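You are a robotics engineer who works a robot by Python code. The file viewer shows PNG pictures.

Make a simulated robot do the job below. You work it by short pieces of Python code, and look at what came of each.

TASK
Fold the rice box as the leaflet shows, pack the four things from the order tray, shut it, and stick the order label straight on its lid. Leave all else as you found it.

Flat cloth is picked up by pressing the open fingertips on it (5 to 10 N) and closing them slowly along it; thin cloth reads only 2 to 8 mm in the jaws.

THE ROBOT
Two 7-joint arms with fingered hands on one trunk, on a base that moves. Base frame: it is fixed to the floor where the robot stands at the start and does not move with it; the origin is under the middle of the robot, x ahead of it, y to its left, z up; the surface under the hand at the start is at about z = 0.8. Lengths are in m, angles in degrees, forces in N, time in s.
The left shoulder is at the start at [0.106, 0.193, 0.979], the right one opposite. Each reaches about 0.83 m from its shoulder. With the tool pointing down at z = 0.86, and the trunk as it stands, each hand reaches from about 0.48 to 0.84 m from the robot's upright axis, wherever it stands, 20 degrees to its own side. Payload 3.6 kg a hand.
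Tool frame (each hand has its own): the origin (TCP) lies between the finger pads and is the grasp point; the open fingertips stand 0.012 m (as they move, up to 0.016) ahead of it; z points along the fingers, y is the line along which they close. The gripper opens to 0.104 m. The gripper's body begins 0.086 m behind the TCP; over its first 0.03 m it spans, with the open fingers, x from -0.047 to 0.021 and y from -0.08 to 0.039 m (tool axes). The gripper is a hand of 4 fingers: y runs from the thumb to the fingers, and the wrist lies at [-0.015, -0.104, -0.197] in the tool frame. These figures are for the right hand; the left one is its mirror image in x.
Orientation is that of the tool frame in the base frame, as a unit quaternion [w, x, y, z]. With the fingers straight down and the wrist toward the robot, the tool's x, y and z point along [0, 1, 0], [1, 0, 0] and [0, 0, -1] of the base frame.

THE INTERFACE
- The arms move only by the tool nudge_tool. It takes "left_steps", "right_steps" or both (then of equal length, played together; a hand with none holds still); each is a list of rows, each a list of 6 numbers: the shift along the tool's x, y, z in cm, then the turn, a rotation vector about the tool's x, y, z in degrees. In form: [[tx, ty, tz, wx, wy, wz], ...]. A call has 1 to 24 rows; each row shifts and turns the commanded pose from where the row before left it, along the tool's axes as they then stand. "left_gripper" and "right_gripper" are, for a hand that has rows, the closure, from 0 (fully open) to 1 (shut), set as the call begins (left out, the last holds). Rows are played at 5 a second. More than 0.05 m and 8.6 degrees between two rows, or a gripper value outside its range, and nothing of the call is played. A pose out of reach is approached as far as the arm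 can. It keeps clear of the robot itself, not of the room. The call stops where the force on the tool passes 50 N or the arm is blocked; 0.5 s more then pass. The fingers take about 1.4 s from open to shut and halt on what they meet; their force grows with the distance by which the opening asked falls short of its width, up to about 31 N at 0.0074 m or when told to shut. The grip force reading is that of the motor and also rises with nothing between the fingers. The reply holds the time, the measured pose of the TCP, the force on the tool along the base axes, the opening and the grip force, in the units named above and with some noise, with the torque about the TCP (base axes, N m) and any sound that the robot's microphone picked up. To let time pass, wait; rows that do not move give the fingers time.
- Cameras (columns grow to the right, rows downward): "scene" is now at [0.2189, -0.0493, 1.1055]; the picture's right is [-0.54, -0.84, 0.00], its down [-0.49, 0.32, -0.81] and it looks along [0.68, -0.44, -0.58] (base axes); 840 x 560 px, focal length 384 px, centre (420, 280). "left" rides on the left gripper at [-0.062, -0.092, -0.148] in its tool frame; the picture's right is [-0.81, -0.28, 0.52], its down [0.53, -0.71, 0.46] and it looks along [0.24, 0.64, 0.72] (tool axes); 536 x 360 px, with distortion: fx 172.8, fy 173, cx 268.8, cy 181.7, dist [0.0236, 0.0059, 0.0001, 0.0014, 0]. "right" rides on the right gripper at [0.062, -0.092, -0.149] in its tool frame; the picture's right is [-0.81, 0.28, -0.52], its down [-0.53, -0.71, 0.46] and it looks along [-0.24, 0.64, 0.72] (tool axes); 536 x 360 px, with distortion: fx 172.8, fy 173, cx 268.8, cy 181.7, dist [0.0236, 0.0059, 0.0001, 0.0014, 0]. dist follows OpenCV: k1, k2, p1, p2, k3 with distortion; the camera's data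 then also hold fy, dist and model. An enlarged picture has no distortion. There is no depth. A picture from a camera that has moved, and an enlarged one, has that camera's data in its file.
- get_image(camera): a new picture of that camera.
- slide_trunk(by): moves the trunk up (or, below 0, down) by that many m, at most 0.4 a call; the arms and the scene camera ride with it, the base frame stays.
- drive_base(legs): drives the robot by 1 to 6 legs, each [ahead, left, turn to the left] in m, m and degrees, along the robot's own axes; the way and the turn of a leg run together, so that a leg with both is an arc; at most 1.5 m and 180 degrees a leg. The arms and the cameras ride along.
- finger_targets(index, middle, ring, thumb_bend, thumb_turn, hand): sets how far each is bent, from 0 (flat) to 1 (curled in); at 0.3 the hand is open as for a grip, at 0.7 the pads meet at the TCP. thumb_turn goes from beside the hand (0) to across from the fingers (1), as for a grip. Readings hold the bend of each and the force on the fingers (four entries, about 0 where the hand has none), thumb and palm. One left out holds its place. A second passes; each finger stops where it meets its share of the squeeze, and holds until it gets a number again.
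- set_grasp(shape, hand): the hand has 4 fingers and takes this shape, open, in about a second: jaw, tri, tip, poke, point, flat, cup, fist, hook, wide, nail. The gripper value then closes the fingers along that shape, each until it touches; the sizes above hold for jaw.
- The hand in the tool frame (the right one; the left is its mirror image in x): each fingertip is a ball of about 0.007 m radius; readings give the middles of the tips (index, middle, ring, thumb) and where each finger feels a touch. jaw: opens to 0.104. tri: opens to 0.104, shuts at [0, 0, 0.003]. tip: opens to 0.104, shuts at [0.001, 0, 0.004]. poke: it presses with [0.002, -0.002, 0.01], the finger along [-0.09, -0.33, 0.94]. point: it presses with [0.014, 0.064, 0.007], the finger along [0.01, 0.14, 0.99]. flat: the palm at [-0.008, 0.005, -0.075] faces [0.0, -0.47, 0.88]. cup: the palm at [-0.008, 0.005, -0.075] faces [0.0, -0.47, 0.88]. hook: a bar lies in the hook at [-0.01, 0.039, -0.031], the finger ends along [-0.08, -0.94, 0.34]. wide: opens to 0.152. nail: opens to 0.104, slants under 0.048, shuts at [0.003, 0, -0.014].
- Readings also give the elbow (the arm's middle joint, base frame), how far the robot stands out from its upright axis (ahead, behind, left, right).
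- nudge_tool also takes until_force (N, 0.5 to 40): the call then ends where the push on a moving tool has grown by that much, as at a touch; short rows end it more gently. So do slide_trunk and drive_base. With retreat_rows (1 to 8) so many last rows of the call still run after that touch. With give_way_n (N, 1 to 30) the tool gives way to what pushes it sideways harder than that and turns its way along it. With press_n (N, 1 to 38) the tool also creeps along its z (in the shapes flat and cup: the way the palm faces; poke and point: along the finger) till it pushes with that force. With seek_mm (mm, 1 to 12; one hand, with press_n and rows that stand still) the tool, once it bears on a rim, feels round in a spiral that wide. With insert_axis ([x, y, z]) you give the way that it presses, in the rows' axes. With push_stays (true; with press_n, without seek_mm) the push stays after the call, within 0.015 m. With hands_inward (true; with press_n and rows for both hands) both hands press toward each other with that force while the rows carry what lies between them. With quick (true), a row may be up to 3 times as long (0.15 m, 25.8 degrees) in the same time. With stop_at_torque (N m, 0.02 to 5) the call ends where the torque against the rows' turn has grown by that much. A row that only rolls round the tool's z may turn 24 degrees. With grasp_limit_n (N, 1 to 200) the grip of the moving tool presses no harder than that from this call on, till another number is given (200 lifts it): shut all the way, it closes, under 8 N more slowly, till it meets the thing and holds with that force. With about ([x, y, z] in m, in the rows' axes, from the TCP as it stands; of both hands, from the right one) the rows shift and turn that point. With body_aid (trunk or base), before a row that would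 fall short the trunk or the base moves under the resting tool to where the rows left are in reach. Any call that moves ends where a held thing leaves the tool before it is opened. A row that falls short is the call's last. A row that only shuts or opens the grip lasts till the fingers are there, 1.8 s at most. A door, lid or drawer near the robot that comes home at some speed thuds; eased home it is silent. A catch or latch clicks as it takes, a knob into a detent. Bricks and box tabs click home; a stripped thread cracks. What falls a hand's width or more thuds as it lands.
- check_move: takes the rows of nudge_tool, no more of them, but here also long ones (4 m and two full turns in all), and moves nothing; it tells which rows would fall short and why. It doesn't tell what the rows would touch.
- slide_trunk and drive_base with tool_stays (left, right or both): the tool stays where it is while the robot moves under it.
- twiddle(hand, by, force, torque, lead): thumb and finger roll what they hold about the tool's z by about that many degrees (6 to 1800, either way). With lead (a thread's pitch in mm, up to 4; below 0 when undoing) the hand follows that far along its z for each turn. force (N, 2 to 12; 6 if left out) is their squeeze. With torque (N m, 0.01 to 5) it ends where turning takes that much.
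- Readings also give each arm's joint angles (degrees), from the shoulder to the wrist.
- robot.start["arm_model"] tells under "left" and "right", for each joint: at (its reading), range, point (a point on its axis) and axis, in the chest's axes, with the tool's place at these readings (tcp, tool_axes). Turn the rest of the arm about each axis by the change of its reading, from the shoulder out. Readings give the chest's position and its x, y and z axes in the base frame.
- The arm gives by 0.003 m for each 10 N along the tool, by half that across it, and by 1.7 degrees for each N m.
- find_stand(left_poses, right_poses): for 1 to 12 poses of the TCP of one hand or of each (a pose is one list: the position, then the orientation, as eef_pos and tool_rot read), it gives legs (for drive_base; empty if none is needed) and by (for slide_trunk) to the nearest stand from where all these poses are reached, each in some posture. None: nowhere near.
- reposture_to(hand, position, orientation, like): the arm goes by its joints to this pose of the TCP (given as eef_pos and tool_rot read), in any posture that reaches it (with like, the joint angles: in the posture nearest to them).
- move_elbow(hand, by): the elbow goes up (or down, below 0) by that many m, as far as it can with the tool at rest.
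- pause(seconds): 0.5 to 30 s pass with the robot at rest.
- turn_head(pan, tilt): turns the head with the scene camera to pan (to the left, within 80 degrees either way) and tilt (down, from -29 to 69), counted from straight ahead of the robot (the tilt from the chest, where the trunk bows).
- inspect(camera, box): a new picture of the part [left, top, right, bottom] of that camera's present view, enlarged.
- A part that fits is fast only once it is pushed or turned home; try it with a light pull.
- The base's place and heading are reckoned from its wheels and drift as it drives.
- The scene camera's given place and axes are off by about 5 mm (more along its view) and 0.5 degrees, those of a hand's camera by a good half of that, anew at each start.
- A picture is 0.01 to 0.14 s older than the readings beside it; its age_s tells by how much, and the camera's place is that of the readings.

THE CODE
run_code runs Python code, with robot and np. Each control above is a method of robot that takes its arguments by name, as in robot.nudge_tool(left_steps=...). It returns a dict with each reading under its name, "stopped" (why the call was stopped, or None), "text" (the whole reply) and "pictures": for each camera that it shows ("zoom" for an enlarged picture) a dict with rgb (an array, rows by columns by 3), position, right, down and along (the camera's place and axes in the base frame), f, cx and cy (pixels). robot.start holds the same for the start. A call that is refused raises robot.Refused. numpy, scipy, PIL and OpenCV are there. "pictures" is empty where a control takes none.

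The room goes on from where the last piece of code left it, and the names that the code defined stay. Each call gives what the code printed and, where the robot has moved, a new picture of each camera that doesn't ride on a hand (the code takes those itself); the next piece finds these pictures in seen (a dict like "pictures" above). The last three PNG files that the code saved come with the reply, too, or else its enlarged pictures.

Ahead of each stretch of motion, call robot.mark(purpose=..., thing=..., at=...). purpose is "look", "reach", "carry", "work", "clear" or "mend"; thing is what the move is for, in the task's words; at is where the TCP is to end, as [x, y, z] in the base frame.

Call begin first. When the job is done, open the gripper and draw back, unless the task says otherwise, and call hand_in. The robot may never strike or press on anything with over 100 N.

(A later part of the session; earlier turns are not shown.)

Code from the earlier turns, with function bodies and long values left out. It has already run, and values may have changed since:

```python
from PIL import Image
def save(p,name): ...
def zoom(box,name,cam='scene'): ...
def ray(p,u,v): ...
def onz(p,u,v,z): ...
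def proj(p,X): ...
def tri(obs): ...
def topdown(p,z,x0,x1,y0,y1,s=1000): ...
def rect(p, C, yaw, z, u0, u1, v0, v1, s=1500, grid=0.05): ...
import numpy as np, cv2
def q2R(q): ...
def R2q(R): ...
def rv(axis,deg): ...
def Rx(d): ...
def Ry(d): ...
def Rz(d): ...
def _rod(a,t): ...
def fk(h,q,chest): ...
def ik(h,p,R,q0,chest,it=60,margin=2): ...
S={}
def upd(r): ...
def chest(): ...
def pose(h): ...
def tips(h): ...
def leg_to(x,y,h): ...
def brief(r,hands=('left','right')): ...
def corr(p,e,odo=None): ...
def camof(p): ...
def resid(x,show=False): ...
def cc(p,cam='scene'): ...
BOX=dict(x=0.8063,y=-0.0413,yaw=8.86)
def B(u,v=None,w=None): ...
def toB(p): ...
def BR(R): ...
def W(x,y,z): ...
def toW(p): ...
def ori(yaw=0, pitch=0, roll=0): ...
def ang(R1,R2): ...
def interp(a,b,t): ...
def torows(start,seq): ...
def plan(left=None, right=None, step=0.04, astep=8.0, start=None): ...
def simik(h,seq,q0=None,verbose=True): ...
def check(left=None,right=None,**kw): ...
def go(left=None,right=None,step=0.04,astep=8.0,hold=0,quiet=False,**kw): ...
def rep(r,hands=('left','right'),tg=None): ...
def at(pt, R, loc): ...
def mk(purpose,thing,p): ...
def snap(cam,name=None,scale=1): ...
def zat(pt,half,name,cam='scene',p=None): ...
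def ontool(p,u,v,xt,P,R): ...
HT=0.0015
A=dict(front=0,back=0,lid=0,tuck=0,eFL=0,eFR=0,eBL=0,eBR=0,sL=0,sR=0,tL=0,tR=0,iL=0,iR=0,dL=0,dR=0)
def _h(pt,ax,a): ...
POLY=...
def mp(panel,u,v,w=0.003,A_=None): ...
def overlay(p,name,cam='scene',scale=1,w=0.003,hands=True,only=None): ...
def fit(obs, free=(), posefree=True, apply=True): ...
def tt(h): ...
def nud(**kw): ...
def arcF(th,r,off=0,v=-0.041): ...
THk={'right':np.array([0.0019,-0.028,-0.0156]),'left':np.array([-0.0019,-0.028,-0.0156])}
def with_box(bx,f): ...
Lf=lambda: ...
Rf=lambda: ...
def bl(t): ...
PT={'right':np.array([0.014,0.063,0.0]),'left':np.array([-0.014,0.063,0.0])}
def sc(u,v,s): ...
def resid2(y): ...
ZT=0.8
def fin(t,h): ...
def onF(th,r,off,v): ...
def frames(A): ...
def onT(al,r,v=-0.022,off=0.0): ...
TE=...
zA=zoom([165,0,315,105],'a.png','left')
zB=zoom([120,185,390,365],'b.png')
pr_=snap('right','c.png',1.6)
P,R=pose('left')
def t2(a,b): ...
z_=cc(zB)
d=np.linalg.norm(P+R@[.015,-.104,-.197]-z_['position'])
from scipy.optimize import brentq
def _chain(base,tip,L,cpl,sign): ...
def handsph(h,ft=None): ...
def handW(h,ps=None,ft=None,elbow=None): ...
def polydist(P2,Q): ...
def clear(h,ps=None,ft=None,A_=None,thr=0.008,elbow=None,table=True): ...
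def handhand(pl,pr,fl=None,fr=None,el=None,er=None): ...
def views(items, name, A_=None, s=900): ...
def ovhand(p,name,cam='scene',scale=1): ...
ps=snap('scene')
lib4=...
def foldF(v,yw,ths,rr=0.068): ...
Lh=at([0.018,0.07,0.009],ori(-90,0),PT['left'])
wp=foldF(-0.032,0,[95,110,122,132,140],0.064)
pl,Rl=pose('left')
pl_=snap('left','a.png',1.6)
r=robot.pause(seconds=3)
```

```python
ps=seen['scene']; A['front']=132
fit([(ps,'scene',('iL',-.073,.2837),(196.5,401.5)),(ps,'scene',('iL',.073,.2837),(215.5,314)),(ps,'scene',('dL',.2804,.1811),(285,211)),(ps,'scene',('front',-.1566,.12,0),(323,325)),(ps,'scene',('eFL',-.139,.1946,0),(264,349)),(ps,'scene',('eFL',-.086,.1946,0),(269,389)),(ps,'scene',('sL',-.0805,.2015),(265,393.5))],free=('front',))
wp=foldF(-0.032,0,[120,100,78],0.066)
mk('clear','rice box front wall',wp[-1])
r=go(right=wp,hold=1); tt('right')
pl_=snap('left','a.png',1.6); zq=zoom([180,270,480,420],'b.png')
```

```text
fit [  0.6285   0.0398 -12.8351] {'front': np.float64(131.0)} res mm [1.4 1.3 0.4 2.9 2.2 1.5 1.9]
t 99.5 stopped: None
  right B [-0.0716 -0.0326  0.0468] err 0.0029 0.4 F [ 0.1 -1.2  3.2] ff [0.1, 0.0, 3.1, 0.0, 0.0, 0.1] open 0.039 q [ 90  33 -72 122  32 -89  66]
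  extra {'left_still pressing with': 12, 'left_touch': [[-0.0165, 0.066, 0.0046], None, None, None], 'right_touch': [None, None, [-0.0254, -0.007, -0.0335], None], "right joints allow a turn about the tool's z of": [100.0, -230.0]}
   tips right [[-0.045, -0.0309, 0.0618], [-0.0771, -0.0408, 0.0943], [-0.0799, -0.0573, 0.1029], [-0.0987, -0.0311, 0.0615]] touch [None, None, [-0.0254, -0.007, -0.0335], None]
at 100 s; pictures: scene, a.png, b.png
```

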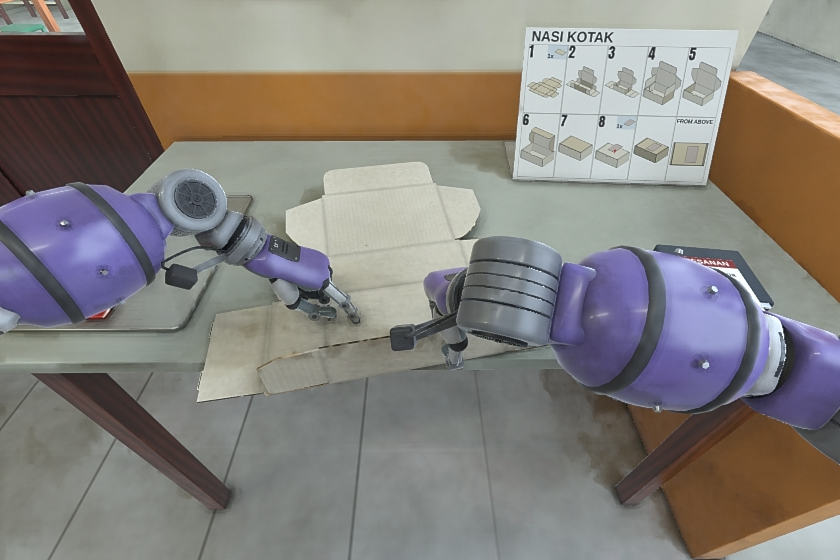

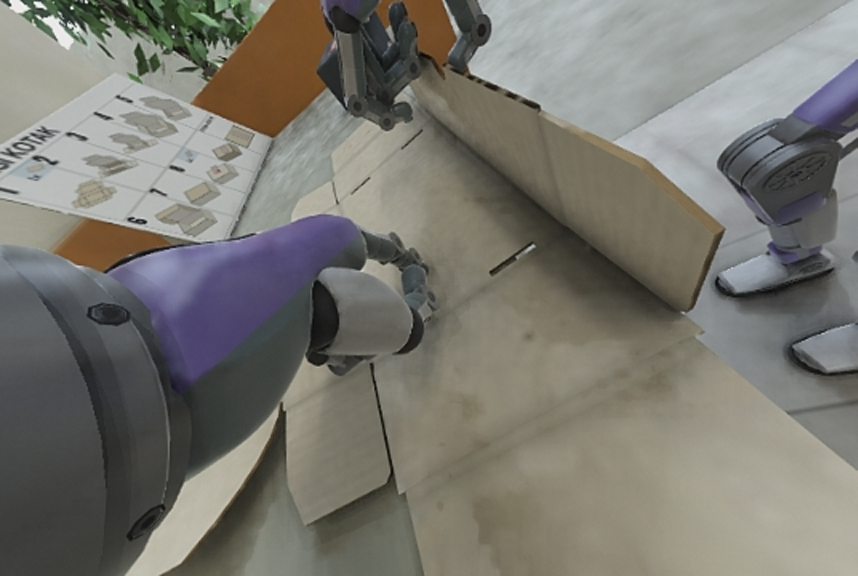

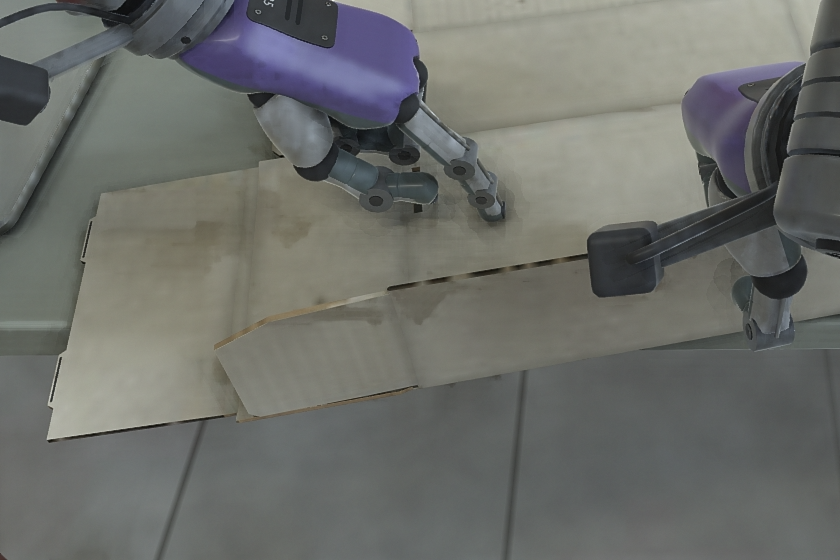

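```python
A['front']=105
fit([(zq,'scene',('iL',-.073,.2837),(47,439)),(zq,'scene',('iL',.073,.2837),(101,194)),(zq,'scene',('sL',.0805,.2015),(258,161)),(zq,'scene',('front',-.1566,.12,0),(387,291)),(zq,'scene',('eFL',-.139,.1946,0),(217,350)),(zq,'scene',('sL',-.0805,.2015),(236,419))],free=('front',))
pr,Rr=pose('right')
up=(B(-0.075,-0.03,0.105),BR(ori(0,0)))
mk('clear','rice box front wall',up)
r=go(right=[(pr+[0,0,0.02],Rr),up],step=0.03)
r=robot.set_grasp(shape='jaw',hand='right'); upd(r); print(S['right_fingertips'])
pl_=snap('left','a.png',1.6); zq=zoom([180,270,480,420],'b.png')
```

```text
fit [  0.6291   0.0403 -12.8316] {'front': np.float64(89.0)} res mm [0.2 0.4 0.4 1.1 1.7 0.6]
t 100.6 stopped: None
  right B [-0.077  -0.0291  0.1041] err 0.0024 0.1 F [-0.   1.1  0.2] ff [0.0, 0.1, 0.0, 0.1, 0.1, 0.0] open 0.039 q [ 95  31 -67 124  41 -96  66]
  extra {'left_still pressing with': 12, 'left_touch': [[-0.0155, 0.0674, 0.0041], None, None, None], "right joints allow a turn about the tool's z of": [130.0, -230.0]}
[[0.0062, 0.0565, 0.003], [-0.0116, 0.0541, 0.0042], [-0.027, 0.0516, 0.002], [0.0009, -0.058, 0.0015]]
at 102 s; pictures: scene, a.png, b.png
```

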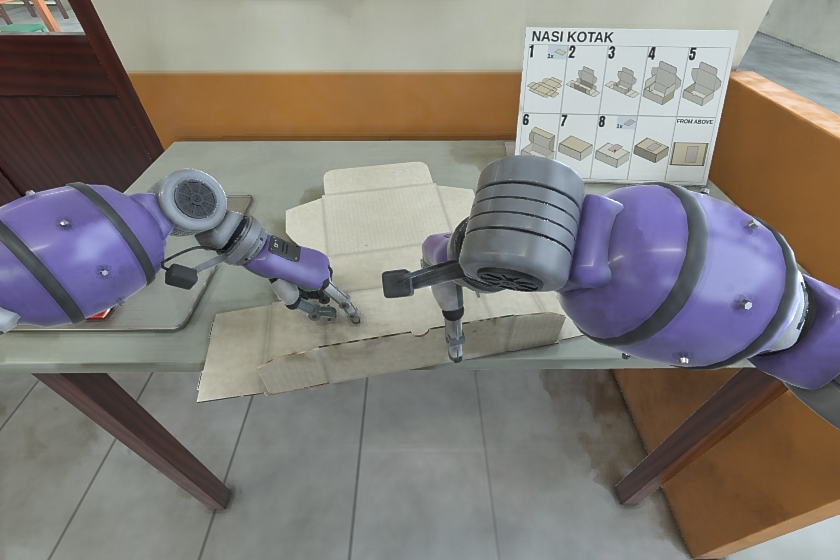

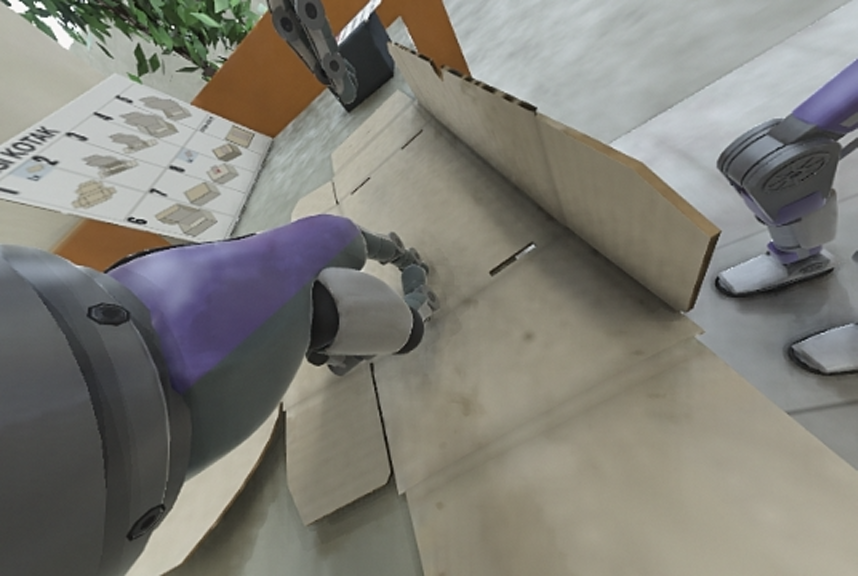

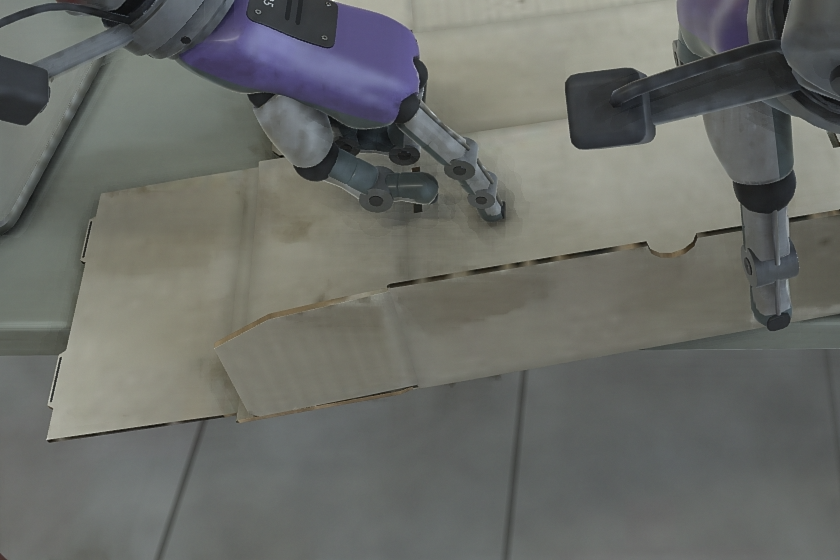

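```python
A['front']=90
print('center W',toW(B(0,0,0)),'edge',toB(TE['a']),toB(TE['b']),toW(TE['a']),toW(TE['b']))
JAW=np.array([[0.006,0.059,0.003],[-0.011,0.059,0.004],[-0.028,0.06,0],[0,-0.06,0.002]])
mir=lambda f: np.array(f)*[-1,1,1]
PEG=mir([[0.0115,0.096,-0.0234],[-0.0093,-0.0074,-0.0563],[-0.025,-0.0099,-0.0631],[0.017,0.0304,-0.027]])
def onB(th,L,off,v,lid=0):
    T=frames(dict(A,back=th,lid=lid))['lid' if L>0.078 else 'back']; return T[:3,:3]@np.array([0.079+L,v,HT-off])+T[:3,3]
keep=dict(BOX); c=W(0.445,0.02,0); BOX.update(x=c[0],y=c[1],yaw=-24.7); TEk=dict(TE); TE.update(a=B(-0.095,0.3,0),b=B(-0.095,-0.3,0))
for u,pt in((-0.005,0),(-0.02,0),(-0.03,0),(-0.02,6),(-0.02,-6)):
    H=at([u,0.0,0.009],ori(0,pt),JAW[1]); q,e,a,pts=ik('right',*H,[85,30,-70,125,25,-95,70],chest())
    print(u,pt,np.round(q).astype(int),round(e,3),clear('right',H,JAW,dict(A,back=133,lid=8),thr=0.015,elbow=pts[3]))
H=at([-0.025,0.0,0.009],ori(0,0),JAW[1]); q=[95,43,-70,80,90,-55,-40]
for th,L,vv,yw_,pt,off in((9,.17,.20,-75,3,.012),(9,.17,.155,-75,3,.011),(20,.165,.145,-78,3,.014),(40,.15,.13,-83,5,.016),(65,.13,.115,-88,5,.014),(90,.115,.105,-92,5,.010),(112,.11,.10,-92,0,.0085),(133,.11,.10,-92,-5,.0085)):
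    lid=min(8,th-9); Lp=at(onB(th,L,off,vv,lid),ori(yw_,pt),PEG[0]); q,e,a,pts=ik('left',*Lp,q,chest())
    print(th,np.round(q).astype(int),round(e,3),clear('left',Lp,PEG,dict(A,back=th,lid=lid),elbow=pts[3]),'|',handhand(Lp,H,PEG,JAW))
views([('left',Lp,PEG),('right',H,JAW)],'a.png',dict(A,back=133,lid=8))
BOX.update(keep); TE.update(TEk)
```

```text
center W [0.5427 0.0235 0.8   ] edge [0.0003 0.3328 0.    ] [-0.127  -0.2999  0.    ] [0.4694 0.3481 0.8   ] [ 0.4851 -0.297   0.8   ]
-0.005 0 [  79   18  -79  129   15 -112   84] 0.0 forearm-tuck:-41 flange-tuck:-26 wrist-tuck:-25 flange-lid:-11 middletip-base:-1 indextip-base:0 palm-lid:1 thenar-front:2 middletip-table:2 indextip-table:3 ringtip-base:3 camera-tuck:6 palm-tuck:6 ringtip-table:6 middle-lid:6 forearm-lid:6 ring-lid:8 index-lid:8 palm-front:11 forearm-dR:12 thumb-front:14
-0.02 0 [  83   18  -84  131   18 -113   91] 0.0 forearm-tuck:-40 flange-tuck:-16 wrist-tuck:-11 middletip-base:-1 indextip-base:0 middletip-table:2 indextip-table:3 ringtip-base:3 palm-front:3 flange-lid:4 ringtip-table:6 palm-lid:10 forearm-lid:11 palm-tuck:14
-0.03 0 [  88   18  -89  133   22 -113   98] 0.0 forearm-tuck:-40 flange-tuck:-10 palm-front:-2 wrist-tuck:-1 middletip-base:-1 indextip-base:0 middletip-table:2 indextip-table:3 ringtip-base:3 ringtip-table:6 ring-front:6 index-front:7 middle-front:12 forearm-lid:13 flange-lid:14
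-0.02 6 [  85   18  -91  132   11 -113   95] 0.0 forearm-tuck:-22 palm-front:-5 middletip-base:-1 indextip-base:-0 middletip-table:2 indextip-table:3 ringtip-base:3 flange-tuck:6 ringtip-table:6 ring-front:7 wrist-tuck:8 index-front:8 middle-front:13
-0.02 -6 [  83   18  -79  129   27 -113   89] 0.0 forearm-tuck:-60 flange-tuck:-35 wrist-tuck:-16 flange-lid:-11 camera-tuck:-8 palm-lid:-2 palm-tuck:-2 middletip-base:-1 indextip-base:-0 middletip-table:2 ringtip-base:3 indextip-table:3 forearm-lid:3 ringtip-table:6 middle-lid:8 forearm-dR:9 ring-lid:10 index-lid:10 thenar-front:12 palm-front:12 middle-base:15
9 [101  32 -62  25 108 -76 -92] 0.038 thumb-table:5 thumbtip-table:6 | indextip/index:311
9 [102  28 -63  25 108 -75 -89] 0.027 indextip-dL:-8 index-dL:-5 thumb-table:6 thumbtip-table:7 | indextip/index:288
20 [106  28 -64  25 107 -80 -88] 0.017 index-dL:-9 indextip-dL:-9 | indextip/index:273
40 [108  28 -63  25 109 -87 -89] 0.0 index-dL:-9 indextip-dL:-4 | indextip/index:238
65 [103  42 -62  58 111 -84 -76] 0.0 index-dL:-7 palm-dL:-1 indextip-dL:1 thumbtip-dL:4 indextip-lid:5 index-lid:6 | indextip/index:187
90 [ 98  50 -61  75 113 -82 -71] 0.0 indextip-lid:2 thumbtip-dL:2 indextip-dL:3 index-dL:4 index-lid:4 | indextip/index:138
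112 [ 96  57 -62  91 109 -78 -63] 0.0 thumbtip-dL:-0 indextip-lid:-0 indextip-dL:6 | indextip/index:102
133 [ 95  61 -64 101 105 -76 -56] 0.0 indextip-lid:-0 thumbtip-dL:5 indextip-dL:6 | indextip/index:78
at 102 s; pictures: a.png
```

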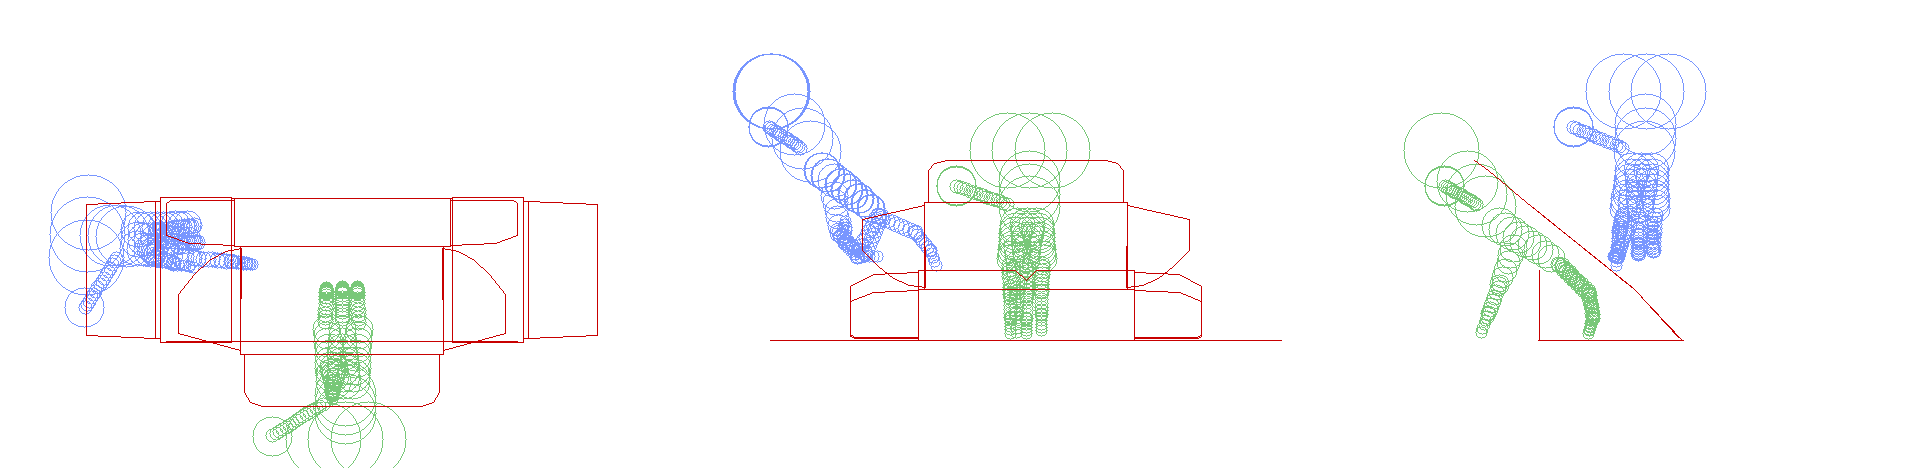

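```python
lib4=lib4.replace("c=_chain(b,t,(.045,.026,.018),.75,1)","c=_chain(b,t,np.array((.045,.026,.018))*dict(index=.955,middle=1.03,ring=.985)[n],.75,1)"); exec(lib4)
keep=dict(BOX); c=W(0.465,0.02,0); BOX.update(x=c[0],y=c[1],yaw=-24.7); TEk=dict(TE); TE.update(a=B(-0.095,0.3,0),b=B(-0.095,-0.3,0))
for u,yw_,pt in((-0.022,0,2),(-0.022,15,2),(-0.022,25,2),(-0.028,15,0)):
    H=at([u,0.015,0.009],ori(yw_,pt),JAW[1]); q,e,a,pts=ik('right',*H,[75,25,-70,125,15,-95,70],chest())
    print(u,yw_,pt,np.round(q).astype(int),round(e,3),toB(pts[3]),clear('right',H,JAW,dict(A,back=132,lid=0),thr=0.012,elbow=pts[3]))
H=at([-0.022,0.015,0.009],ori(15,2),JAW[1]); q=[95,43,-70,80,90,-55,-40]
BP=((9,.165,.205,-52,3,.015),(9,.168,.162,-52,3,.015),(20,.165,.158,-56,5,.014),(40,.155,.15,-66,8,.013),(65,.14,.14,-78,8,.012),(90,.12,.125,-90,5,.010),(105,.10,.11,-92,0,.0085),(120,.085,.10,-92,-5,.0085),(135,.082,.095,-92,-8,.0085))
for th,L,vv,yw_,pt,off in BP:
    lid=np.interp(th,[9,40,90,120],[0,12,8,1]); Lp=at(onB(th,L,off,vv,lid),ori(yw_,pt),PEG[0]); q,e,a,pts=ik('left',*Lp,q,chest())
    print(th,np.round(q).astype(int),round(e,3),clear('left',Lp,PEG,dict(A,back=th,lid=lid),elbow=pts[3]),'|',handhand(Lp,H,PEG,JAW))
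views([('left',Lp,PEG),('right',H,JAW)],'a.png',dict(A,back=133,lid=0))
BOX.update(keep); TE.update(TEk)
```

```text
-0.022 0 2 [  75   15  -77  127    9 -113   81] 0.0 [-0.1764 -0.2611  0.1065] middletip-base:-1 palm-front:-1 indextip-base:-0 middletip-table:2 indextip-table:3 ringtip-base:3 ringtip-table:6 index-front:12
-0.022 15 2 [  75   24  -75  132   14 -101   68] 0.0 [-0.1868 -0.3076  0.1131] palm-front:-2 middletip-base:-1 indextip-base:-0 middletip-table:2 indextip-table:3 ringtip-base:3 ringtip-table:6 index-front:8
-0.022 25 2 [ 76  30 -74 134  19 -91  60] 0.0 [-0.191  -0.339   0.1267] palm-front:-2 middletip-base:-1 wrist-tuck:-1 indextip-base:-0 middletip-table:2 indextip-table:3 ringtip-base:3 ringtip-table:6 index-front:8
-0.028 15 0 [  75   23  -74  132   16 -102   68] 0.0 [-0.1846 -0.304   0.1134] palm-front:-2 middletip-base:-1 indextip-base:0 middletip-table:2 indextip-table:3 ringtip-base:3 index-front:5 ringtip-table:6 wrist-tuck:10
9 [ 96  38 -62  39 105 -61 -66] 0.0 thumb-table:2 thumbtip-table:3 middle-table:4 indextip-table:5 | camera/index:301
9 [ 96  38 -65  47 103 -57 -58] 0.0 index-dL:-9 indextip-dL:-6 thumb-table:2 thumbtip-table:3 middle-table:4 indextip-table:6 | camera/index:264
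20 [ 98  40 -63  50 105 -61 -60] 0.0 index-dL:-8 indextip-dL:-8 | thumbtip/index:270
40 [ 99  44 -61  56 109 -70 -65] 0.0 index-dL:-9 indextip-dL:-6 | indextip/middle:243
65 [100  47 -60  62 113 -78 -70] 0.0 index-dL:-10 indextip-dL:-2 | indextip/middle:200
90 [100  49 -61  69 113 -84 -73] 0.0 indextip-dL:1 index-dL:3 indextip-lid:7 | indextip/middle:149
105 [ 99  51 -63  78 109 -82 -69] 0.0 indextip-lid:0 indextip-dL:0 index-dL:4 index-lid:7 | indextip/middle:116
120 [ 99  52 -66  85 104 -80 -63] 0.0 indextip-lid:0 indextip-back:3 indextip-dL:5 index-lid:7 index-dL:7 | indextip/index:92
135 [ 98  53 -67  91 101 -78 -59] 0.0 indextip-lid:-0 indextip-back:1 | indextip/index:74
at 102 s; pictures: a.png
```

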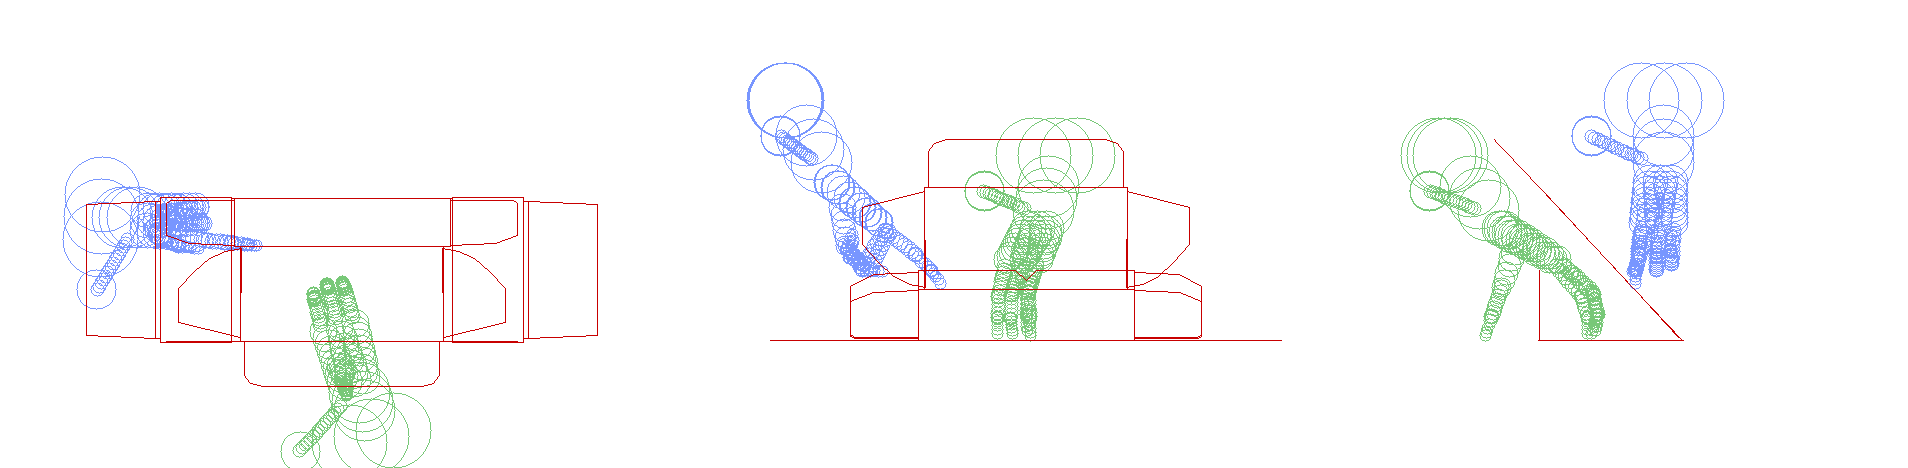

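```python
Hp=(B(-0.079,0.012,0.057),BR(ori(0,0)))
pl,Rl=pose('left')
Lw=at([0.06,0.215,0.075],ori(-64,0),PT['left'])
mk('reach','rice box front wall',Hp)
r=go([(pl+[0,0,0.03],Rl),Lw],[(B(-0.078,0.0,0.095),BR(ori(0,0))),Hp],step=0.03)
r=nud(right_steps=[[0]*6],right_gripper=1.0); tt('right')
r=robot.finger_targets(index=0.0,hand='left'); upd(r)
zq=zoom([180,220,600,500],'b.png'); overlay(zq,'b.png')
```

```text
t 103.4 stopped: None
  left B [0.0441 0.2767 0.071 ] err 0.0042 1.7 F [-0.5 -0.1 -0.4] ff [0.0, 0.0, 0.0, 0.1, 0.0, 0.0] open 0.0001 q [ 96  70 -68  95 100 -58 -34]
  right B [-0.0777  0.0113  0.0573] err 0.0015 0.3 F [ 0.6  0.5 -0.3] ff [0.0, 0.0, 0.0, 0.1, 0.1, 0.0] open 0.1039 q [ 92  25 -73 121  33 -94  70]
  extra {"left joints allow a turn about the tool's z of": [140.0, -190.0], "right joints allow a turn about the tool's z of": [100.0, -230.0]}
t 107.9 stopped: None
  right B [-0.0775  0.0113  0.057 ]  F [-0.6  0.1  0.2] ff [14.9, 9.5, 1.8, 0.0, 26.1, 0.0] open 0.0007 q [ 92  25 -73 121  33 -94  70]
  extra {'left_mean force': [0.12, -0.01, -0.16], 'right_mean force': [0.05, 0.05, 0.04], 'right_touch': [[0.0061, 0.0031, 0.0016], [-0.0097, -0.0005, 0.0034], [-0.0255, -0.0034, -0.0024], [0.0008, -0.0015, 0.0033]], "right joints allow a turn about the tool's z of": [100.0, -230.0]}
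   tips right [[-0.0706, 0.0156, 0.0549], [-0.0739, 0.0006, 0.0531], [-0.0752, -0.0166, 0.0573], [-0.0834, 0.0135, 0.0547]] touch [[0.0061, 0.0031, 0.0016], [-0.0097, -0.0005, 0.0034], [-0.0255, -0.0034, -0.0024], [0.0008, -0.0015, 0.0033]]
at 109 s; pictures: scene, b.png
```

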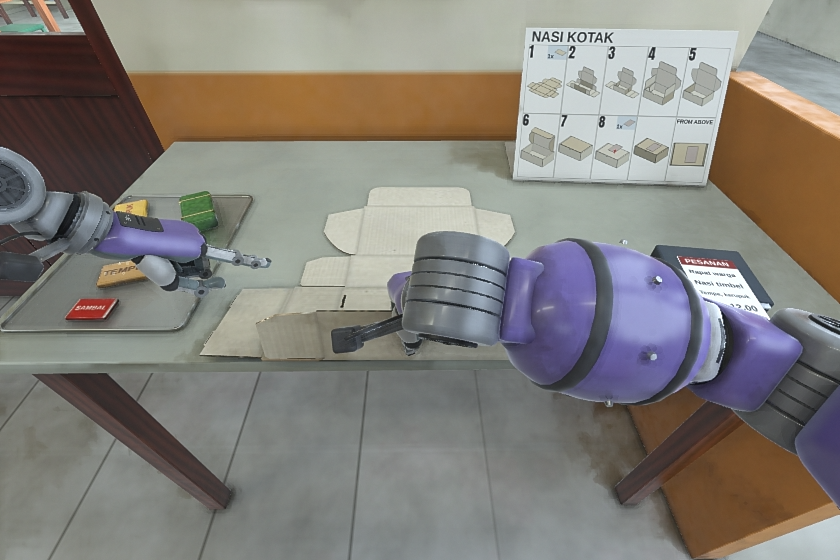

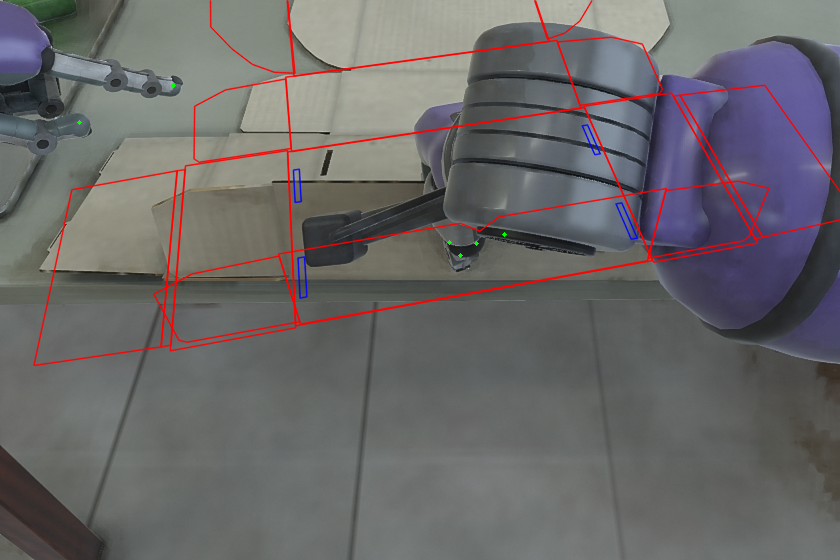

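```python
ps=seen['scene']
BOX['yaw']=-25.5
fit([(zq,'scene',('iL',-.073,.2837),(39,269)),(zq,'scene',('iL',.073,.2837),(126,138)),(zq,'scene',('base',.042,.1166),(327,162)),(zq,'scene',('front',-.1566,.12,0),(272,183)),(zq,'scene',('eFL',-.139,.1946,0),(152,208)),(zq,'scene',('eBL',.139,.1946),(254,84)),(ps,'scene',('dR',.2804,-.1811),(511,214.5)),(ps,'scene',('dL',.2804,.1811),(329,213)),(ps,'scene',('dL',.2252,.1811),(324,233))],free=('front','back','tilt'))
print('center W',toW(B(0,0,0)),'edge',toB(TE['a']),toB(TE['b']),toB(pose('right')[0]),S['left_fingertips'])
```

```text
fit [  0.6144   0.031  -25.1286] {'front': np.float64(91.8), 'back': np.float64(10.0), 'tilt': np.float64(10.4)} res mm [0.4 0.2 0.3 0.6 0.8 1.1 0.  1.9 3. ]
center W [0.5334 0.0089 0.8   ] edge [-0.0612  0.3398  0.    ] [-0.0508 -0.3054  0.    ] [-0.0689  0.0091  0.057 ] [[-0.0103, 0.0945, -0.0216], [0.0093, -0.0074, -0.0563], [0.025, -0.0099, -0.0631], [-0.0169, 0.0304, -0.027]]
at 109 s; pictures: none, as the robot has not moved
```

```python
def rigid(h,box2,A2,panel='front'):
    # tool pose that keeps the present hold on panel when the box goes to box2, A2
    def Tw(bx,A_):
        T=np.eye(4); T[:3,:3]=Rz(bx['yaw']); T[:3,3]=[bx['x'],bx['y'],ZT]; return T@frames(A_)[panel]
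    p,R=pose(h); H=np.eye(4); H[:3,:3]=R; H[:3,3]=p; H2=Tw(box2,A2)@np.linalg.inv(Tw(BOX,A))@H; return H2[:3,3],H2[:3,:3]
c=B(0.039,0.011,0); box2=dict(x=c[0],y=c[1],yaw=-24.9); A2=dict(A,tilt=0,front=90,back=9,lid=0)
tg=rigid('right',box2,A2); mid=rigid('right',box2,dict(A2,tilt=4))
mk('carry','rice box blank',tg)
r=go(right=[mid,tg],step=0.015,astep=4,hold=1)
BOX.update(box2); A.update(A2)
r=nud(right_steps=[[0]*6],right_gripper=0.0); tt('right')
overlay(snap('scene'),'a.png','scene',1.5)
```

```text
t 110.5 stopped: None
  right B [-0.0379  0.019   0.03  ] err 0.0011 0.1 F [-0.8  1.  -0.4] ff [18.0, 8.9, 0.7, 0.0, 27.6, 0.0] open 0.0003 q [ 90  25 -81 119  14 -87  73]
  extra {'right_touch': [[0.0073, 0.0029, 0.0026], [-0.0098, -0.0011, 0.0029], [-0.026, -0.0048, -0.0018], [0.001, -0.0017, 0.0028]], "right joints allow a turn about the tool's z of": [40.0, -240.0]}
t 115.6 stopped: None
  right B [-0.077   0.0084  0.0298]  F [-0.6  0.2  0. ] ff [0.1, 0.0, 0.0, 0.0, 0.1, 0.1] open 0.0959 q [ 90  25 -81 119  15 -87  72]
  extra {'left_mean force': [0.05, 0.02, 0.05], 'right_mean force': [0.1, -0.02, -0.12], "right joints allow a turn about the tool's z of": [40.0, -240.0]}
   tips right [[-0.0218, 0.0268, 0.0384], [-0.0173, 0.0104, 0.0381], [-0.0134, -0.0046, 0.0427], [-0.1332, -0.0043, 0.0154]] touch None
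at 116 s; pictures: scene, a.png
```

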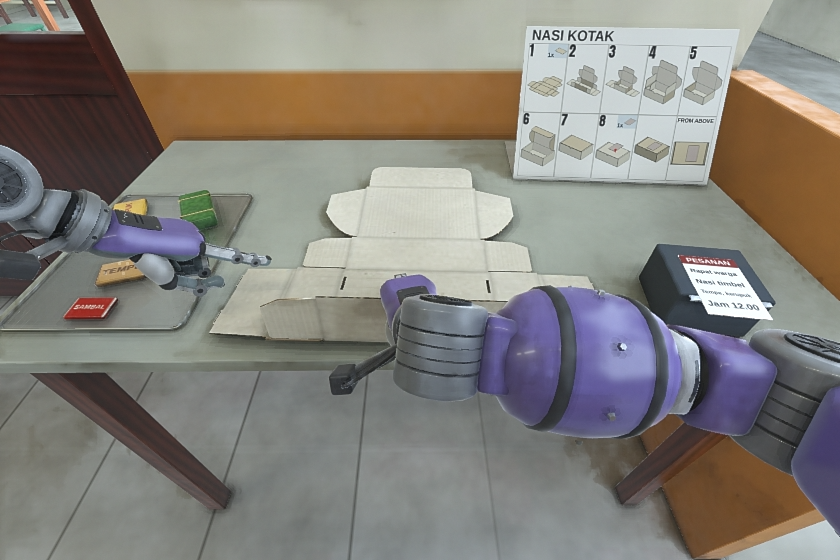

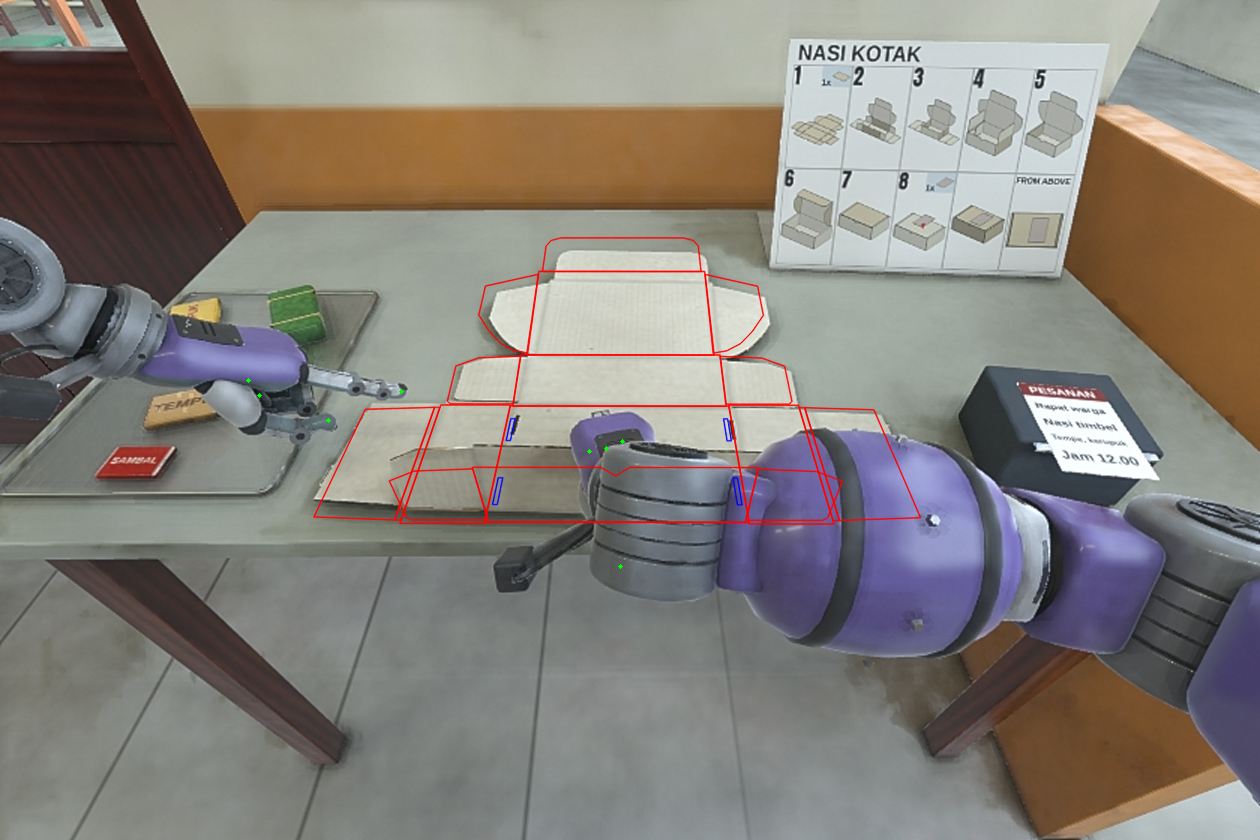

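```python
H=at([-0.02,0.015,0.012],ori(10,0),JAW[1])
mk('reach','rice box base',H)
r=robot.drive_base(legs=[[0.105,0,0]],tool_stays='right'); rep(r); print(S['robot x, y, heading'])
r=robot.pause(seconds=0.5); rep(r); print(S['robot x, y, heading'],toW(B(0,0,0)))
zq=zoom([170,230,470,430],'b.png'); ps=snap('scene')
```

```text
t 118.7 stopped: None
  left B [0.0598 0.2835 0.0715]  F [0.2 0.1 0.3] ff [0.0, 0.0, 0.0, 0.0, 0.0, 0.0] open 0.0505 q [ 97  70 -68  96 100 -59 -34]
  right B [-0.0801  0.0104  0.0304]  F [-0.3  0.2  0.5] ff [0.0, 0.0, 0.0, 0.1, 0.0, 0.0] open 0.0959 q [  84   23  -87  136    6 -105   80]
[0.2187, 0.2131, -25.2]
t 119.3 stopped: None
  left B [0.059  0.2826 0.0706]  F [ 0.5 -0.9  0.8] ff [0.0, 0.0, 0.0, 0.0, 0.0, 0.1] open 0.0505 q [ 97  70 -68  96 100 -59 -34]
  right B [-0.0789  0.0102  0.0297]  F [ 0.4 -0.8 -0.2] ff [0.0, 0.0, 0.0, 0.1, 0.1, 0.0] open 0.0959 q [  84   23  -87  136    6 -105   80]
  extra {'left_mean force': [0.2, 0.0, -0.41], 'right_mean force': [0.12, 0.2, 0.12]}
[0.2189, 0.213, -25.2] [0.4743 0.0148 0.8   ]
at 120 s; pictures: scene, b.png
```

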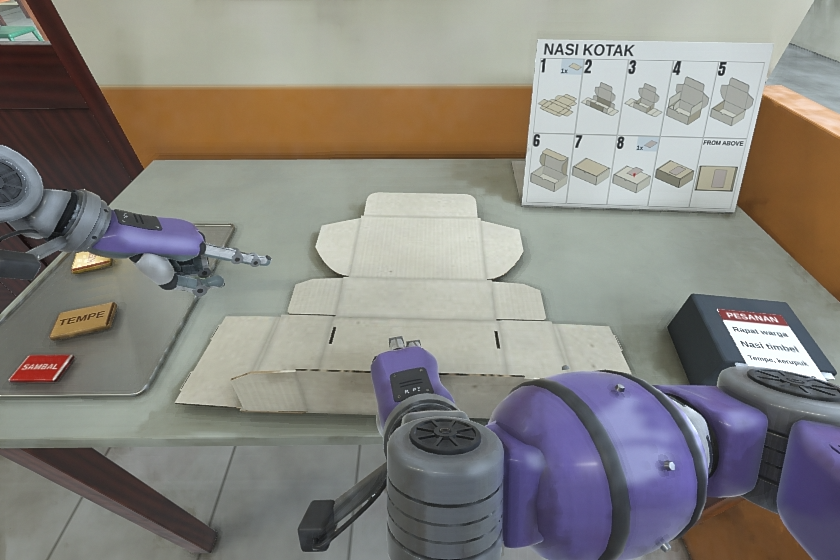

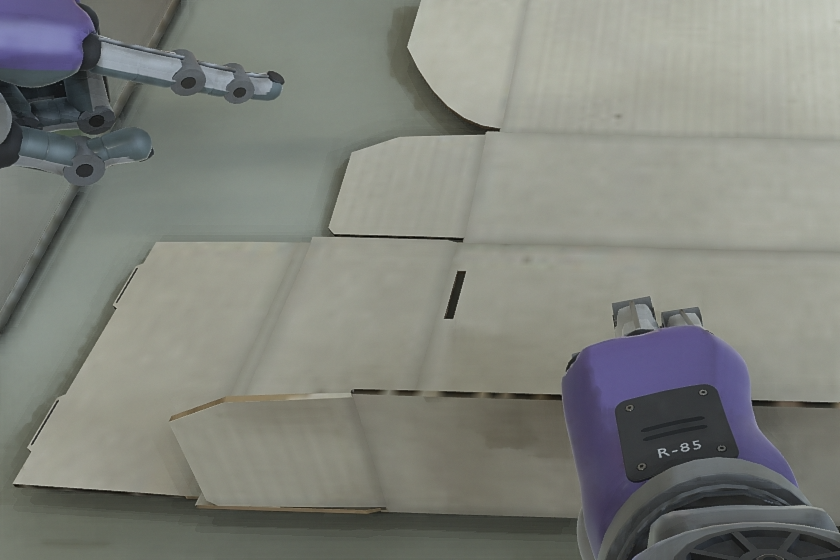

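```python
A['tilt']=6
fit([(zq,'scene',('iL',-.073,.2837),(12,484)),(zq,'scene',('iL',.073,.2837),(157,242)),(zq,'scene',('base',.042,.1166),(455,295)),(zq,'scene',('front',-.1566,.12,0),(351,393)),(zq,'scene',('eFL',-.139,.1946,0),(168,421)),(zq,'scene',('eBL',.139,.1946),(351,152)),(zq,'scene',('dL',.2252,.1811),(407,48)),(ps,'scene',('dR',.2804,-.1811),(520,229.5)),(ps,'scene',('dL',.2804,.1811),(321,225)),(ps,'scene',('iR',.073,-.2837),(609,326))],free=('front','back','tilt'))
H=at([-0.018,0.015,0.012],ori(10,0),JAW[1])
r=go(right=[H],step=0.012)
r=nud(right_steps=[[0]*6]*4,press_n=15,push_stays=True); tt('right')
A['tilt']=0
zq=zoom([230,170,560,390],'b.png'); overlay(zq,'a.png'); pl_=snap('left','c.png',1.6)
```

```text
fit [  0.6504   0.0216 -26.7064] {'front': np.float64(91.1), 'back': np.float64(10.7), 'tilt': np.float64(5.4)} res mm [0.4 0.7 0.4 1.  1.1 0.7 1.1 1.1 0.9 0.8]
t 122.8 stopped: None
  right B [-0.0787  0.0161  0.0168] err 0.0011 0.1 F [-0.1 -0.6  0. ] ff [0.0, 0.2, 0.0, 0.0, 0.0, 0.0] open 0.0959 q [  82   21  -79  130   20 -105   79]
  extra {"right joints allow a turn about the tool's z of": [10.0, -260.0]}
t 124.0 stopped: None
  right B [-0.0767  0.0163  0.0126]  F [-3.4 -0.3 12.1] ff [0.1, 13.1, 0.1, 0.1, 0.0, 0.0] open 0.0948 q [  82   21  -80  130   17 -105   80]
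  extra {'left_mean force': [0.0, 0.17, 0.12], 'right_mean force': [-2.31, 0.47, 10.22], 'right_still pressing with': 15, 'right_touch': [None, [-0.0092, 0.0606, 0.0112], None, None], "right joints allow a turn about the tool's z of": [70.0, -260.0]}
   tips right [[-0.0201, 0.0323, 0.0109], [-0.0168, 0.0155, 0.011], [-0.0124, 0.0006, 0.0133], [-0.1351, 0.0061, 0.0089]] touch [None, [-0.0092, 0.0606, 0.0112], None, None]
at 125 s; pictures: scene, b.png, a.png, c.png
```

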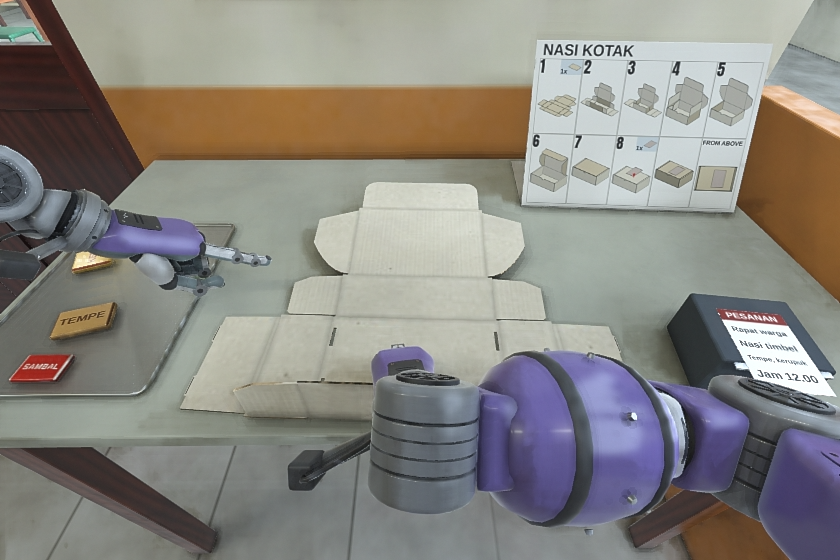

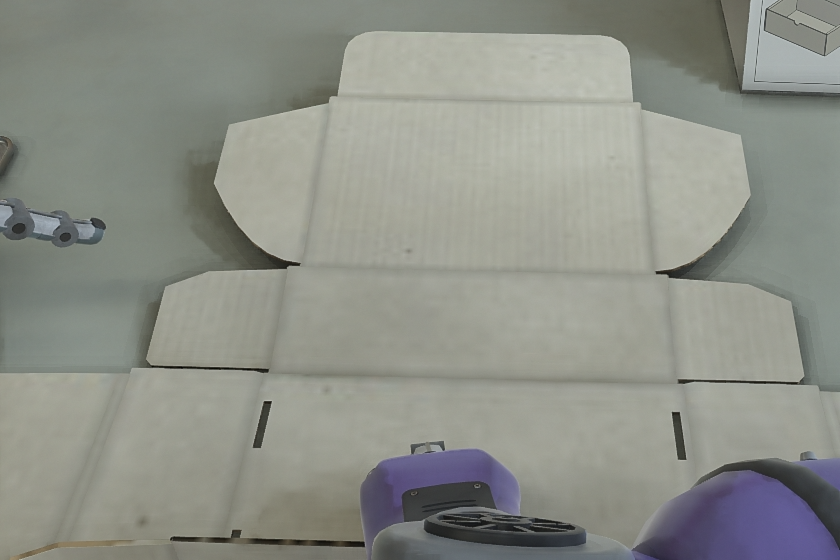

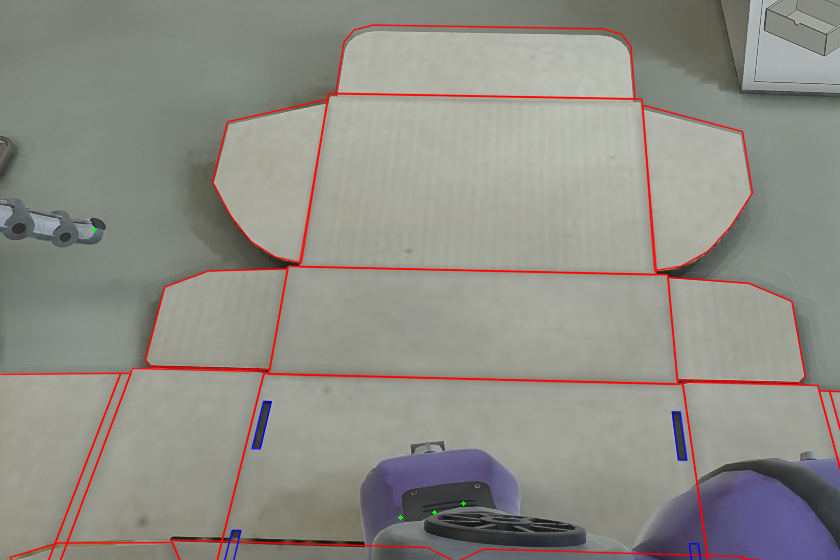

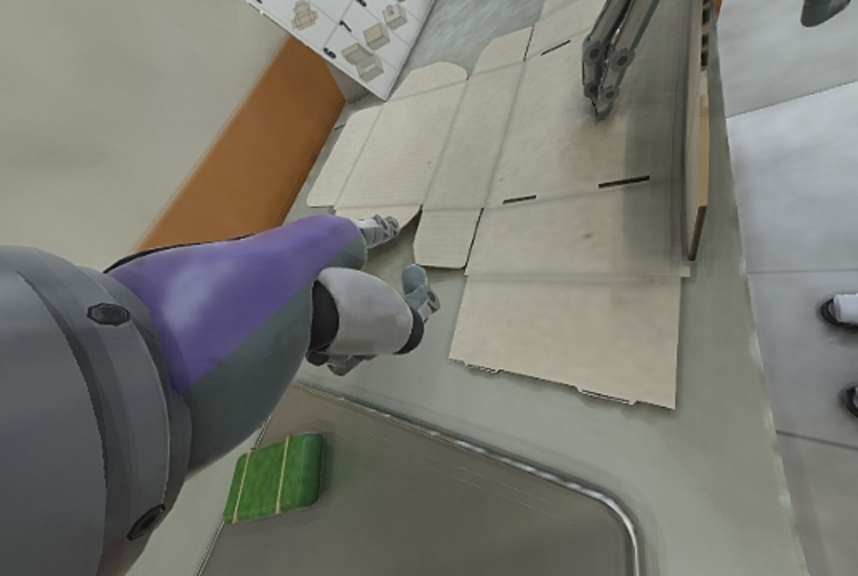

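```python
A.update(back=10,front=92); PEG=np.array(S['left_fingertips'])
def bp(th,L,vv,yw_,pt,off): return at(onB(th,L,off,vv,np.interp(th,[10,40,90,120],[0,12,8,1])),ori(yw_,pt),PEG[0])
pre=at([0.235,0.225,0.04],ori(-52,0),PEG[0])
wp=[pre,bp(10,.165,.208,-52,0,.016),bp(10,.168,.165,-52,0,.016),bp(20,.166,.16,-56,4,.015),bp(30,.162,.155,-60,6,.014),bp(42,.155,.15,-66,8,.013),bp(54,.148,.145,-72,8,.0125),bp(65,.14,.14,-78,8,.012)]
for w_ in wp[:3]: print(clear('left',w_))
check(wp)
mk('reach','rice box back wall',wp[2])
r=go(left=wp[:3],step=0.03); tt('left')
mk('work','rice box back wall',wp[-1])
r=go(left=wp[3:],step=0.03,hold=1); tt('left'); rep(r,['right'])
A.update(back=60,lid=10)
overlay(snap('scene'),'a.png','scene',1.5); snap('left','b.png',1.6); snap('right','c.png',1.6)
```

```text
indextip-table:7 thumb-table:8
index-dL:-9 indextip-dL:-7 indextip-table:8
left rows 12 worst [0.     0.0005 3.    ] q [103  44 -62  58 114 -80 -72] elbowW [0.3128 0.3898 1.0581]
every row is in reach
left fingertips at the last pose, as now bent (base frame): [[0.838, 0.084, 0.929], [0.887, 0.182, 0.947], [0.902, 0.182, 0.953], [0.85, 0.148, 0.923]]
t 130.0 stopped: None
  left B [ 0.1995  0.2485 -0.0094] err 0.0018 0.2 F [-0.1  1.2 -1. ] ff [1.1, 0.0, 0.0, 0.0, 0.0, 0.1] open 0.0584 q [100  33 -68  39 103 -61 -60]
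  extra {'left_touch': [[-0.0172, 0.0771, -0.057], None, None, None], 'right_still pressing with': 15, 'right_touch': [None, [-0.0102, 0.0643, 0.0113], None, None], "left joints allow a turn about the tool's z of": [0.0, -140.0]}
   tips left [[0.2526, 0.1597, 0.0249], [0.2023, 0.2602, 0.0469], [0.2131, 0.2718, 0.0536], [0.2049, 0.2142, 0.0177]] touch [[-0.0172, 0.0771, -0.057], None, None, None]
t 132.0 stopped: None
  left B [0.1303 0.2321 0.0926] err 0.0022 0.5 F [1.1 1.4 0.9] ff [2.7, 0.0, 0.1, 0.0, 0.0, 0.1] open 0.0564 q [102  45 -62  59 114 -79 -71]
  extra {'left_touch': [[-0.0245, 0.109, -0.0344], None, None, None], 'right_still pressing with': 15, 'right_touch': [None, [-0.0101, 0.0627, 0.0119], None, None], "left joints allow a turn about the tool's z of": [30.0, -220.0]}
   tips left [[0.1333, 0.1346, 0.1386], [0.1361, 0.2491, 0.1473], [0.1507, 0.2559, 0.1536], [0.1195, 0.2029, 0.1237]] touch [[-0.0245, 0.109, -0.0344], None, None, None]
t 132.0 stopped: None
  right B [-0.0765  0.0173  0.0118]  F [-1.5 -0.1 15.7] ff [0.0, 15.6, 0.1, 0.0, 0.0, 0.0] open 0.0958 q [  81   21  -80  130   16 -105   80]
  extra {'left_touch': [[-0.0245, 0.109, -0.0344], None, None, None], 'right_still pressing with': 15, 'right_touch': [None, [-0.0101, 0.0627, 0.0119], None, None], "left joints allow a turn about the tool's z of": [30.0, -220.0]}
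at 133 s; pictures: scene, a.png, b.png, c.png
```

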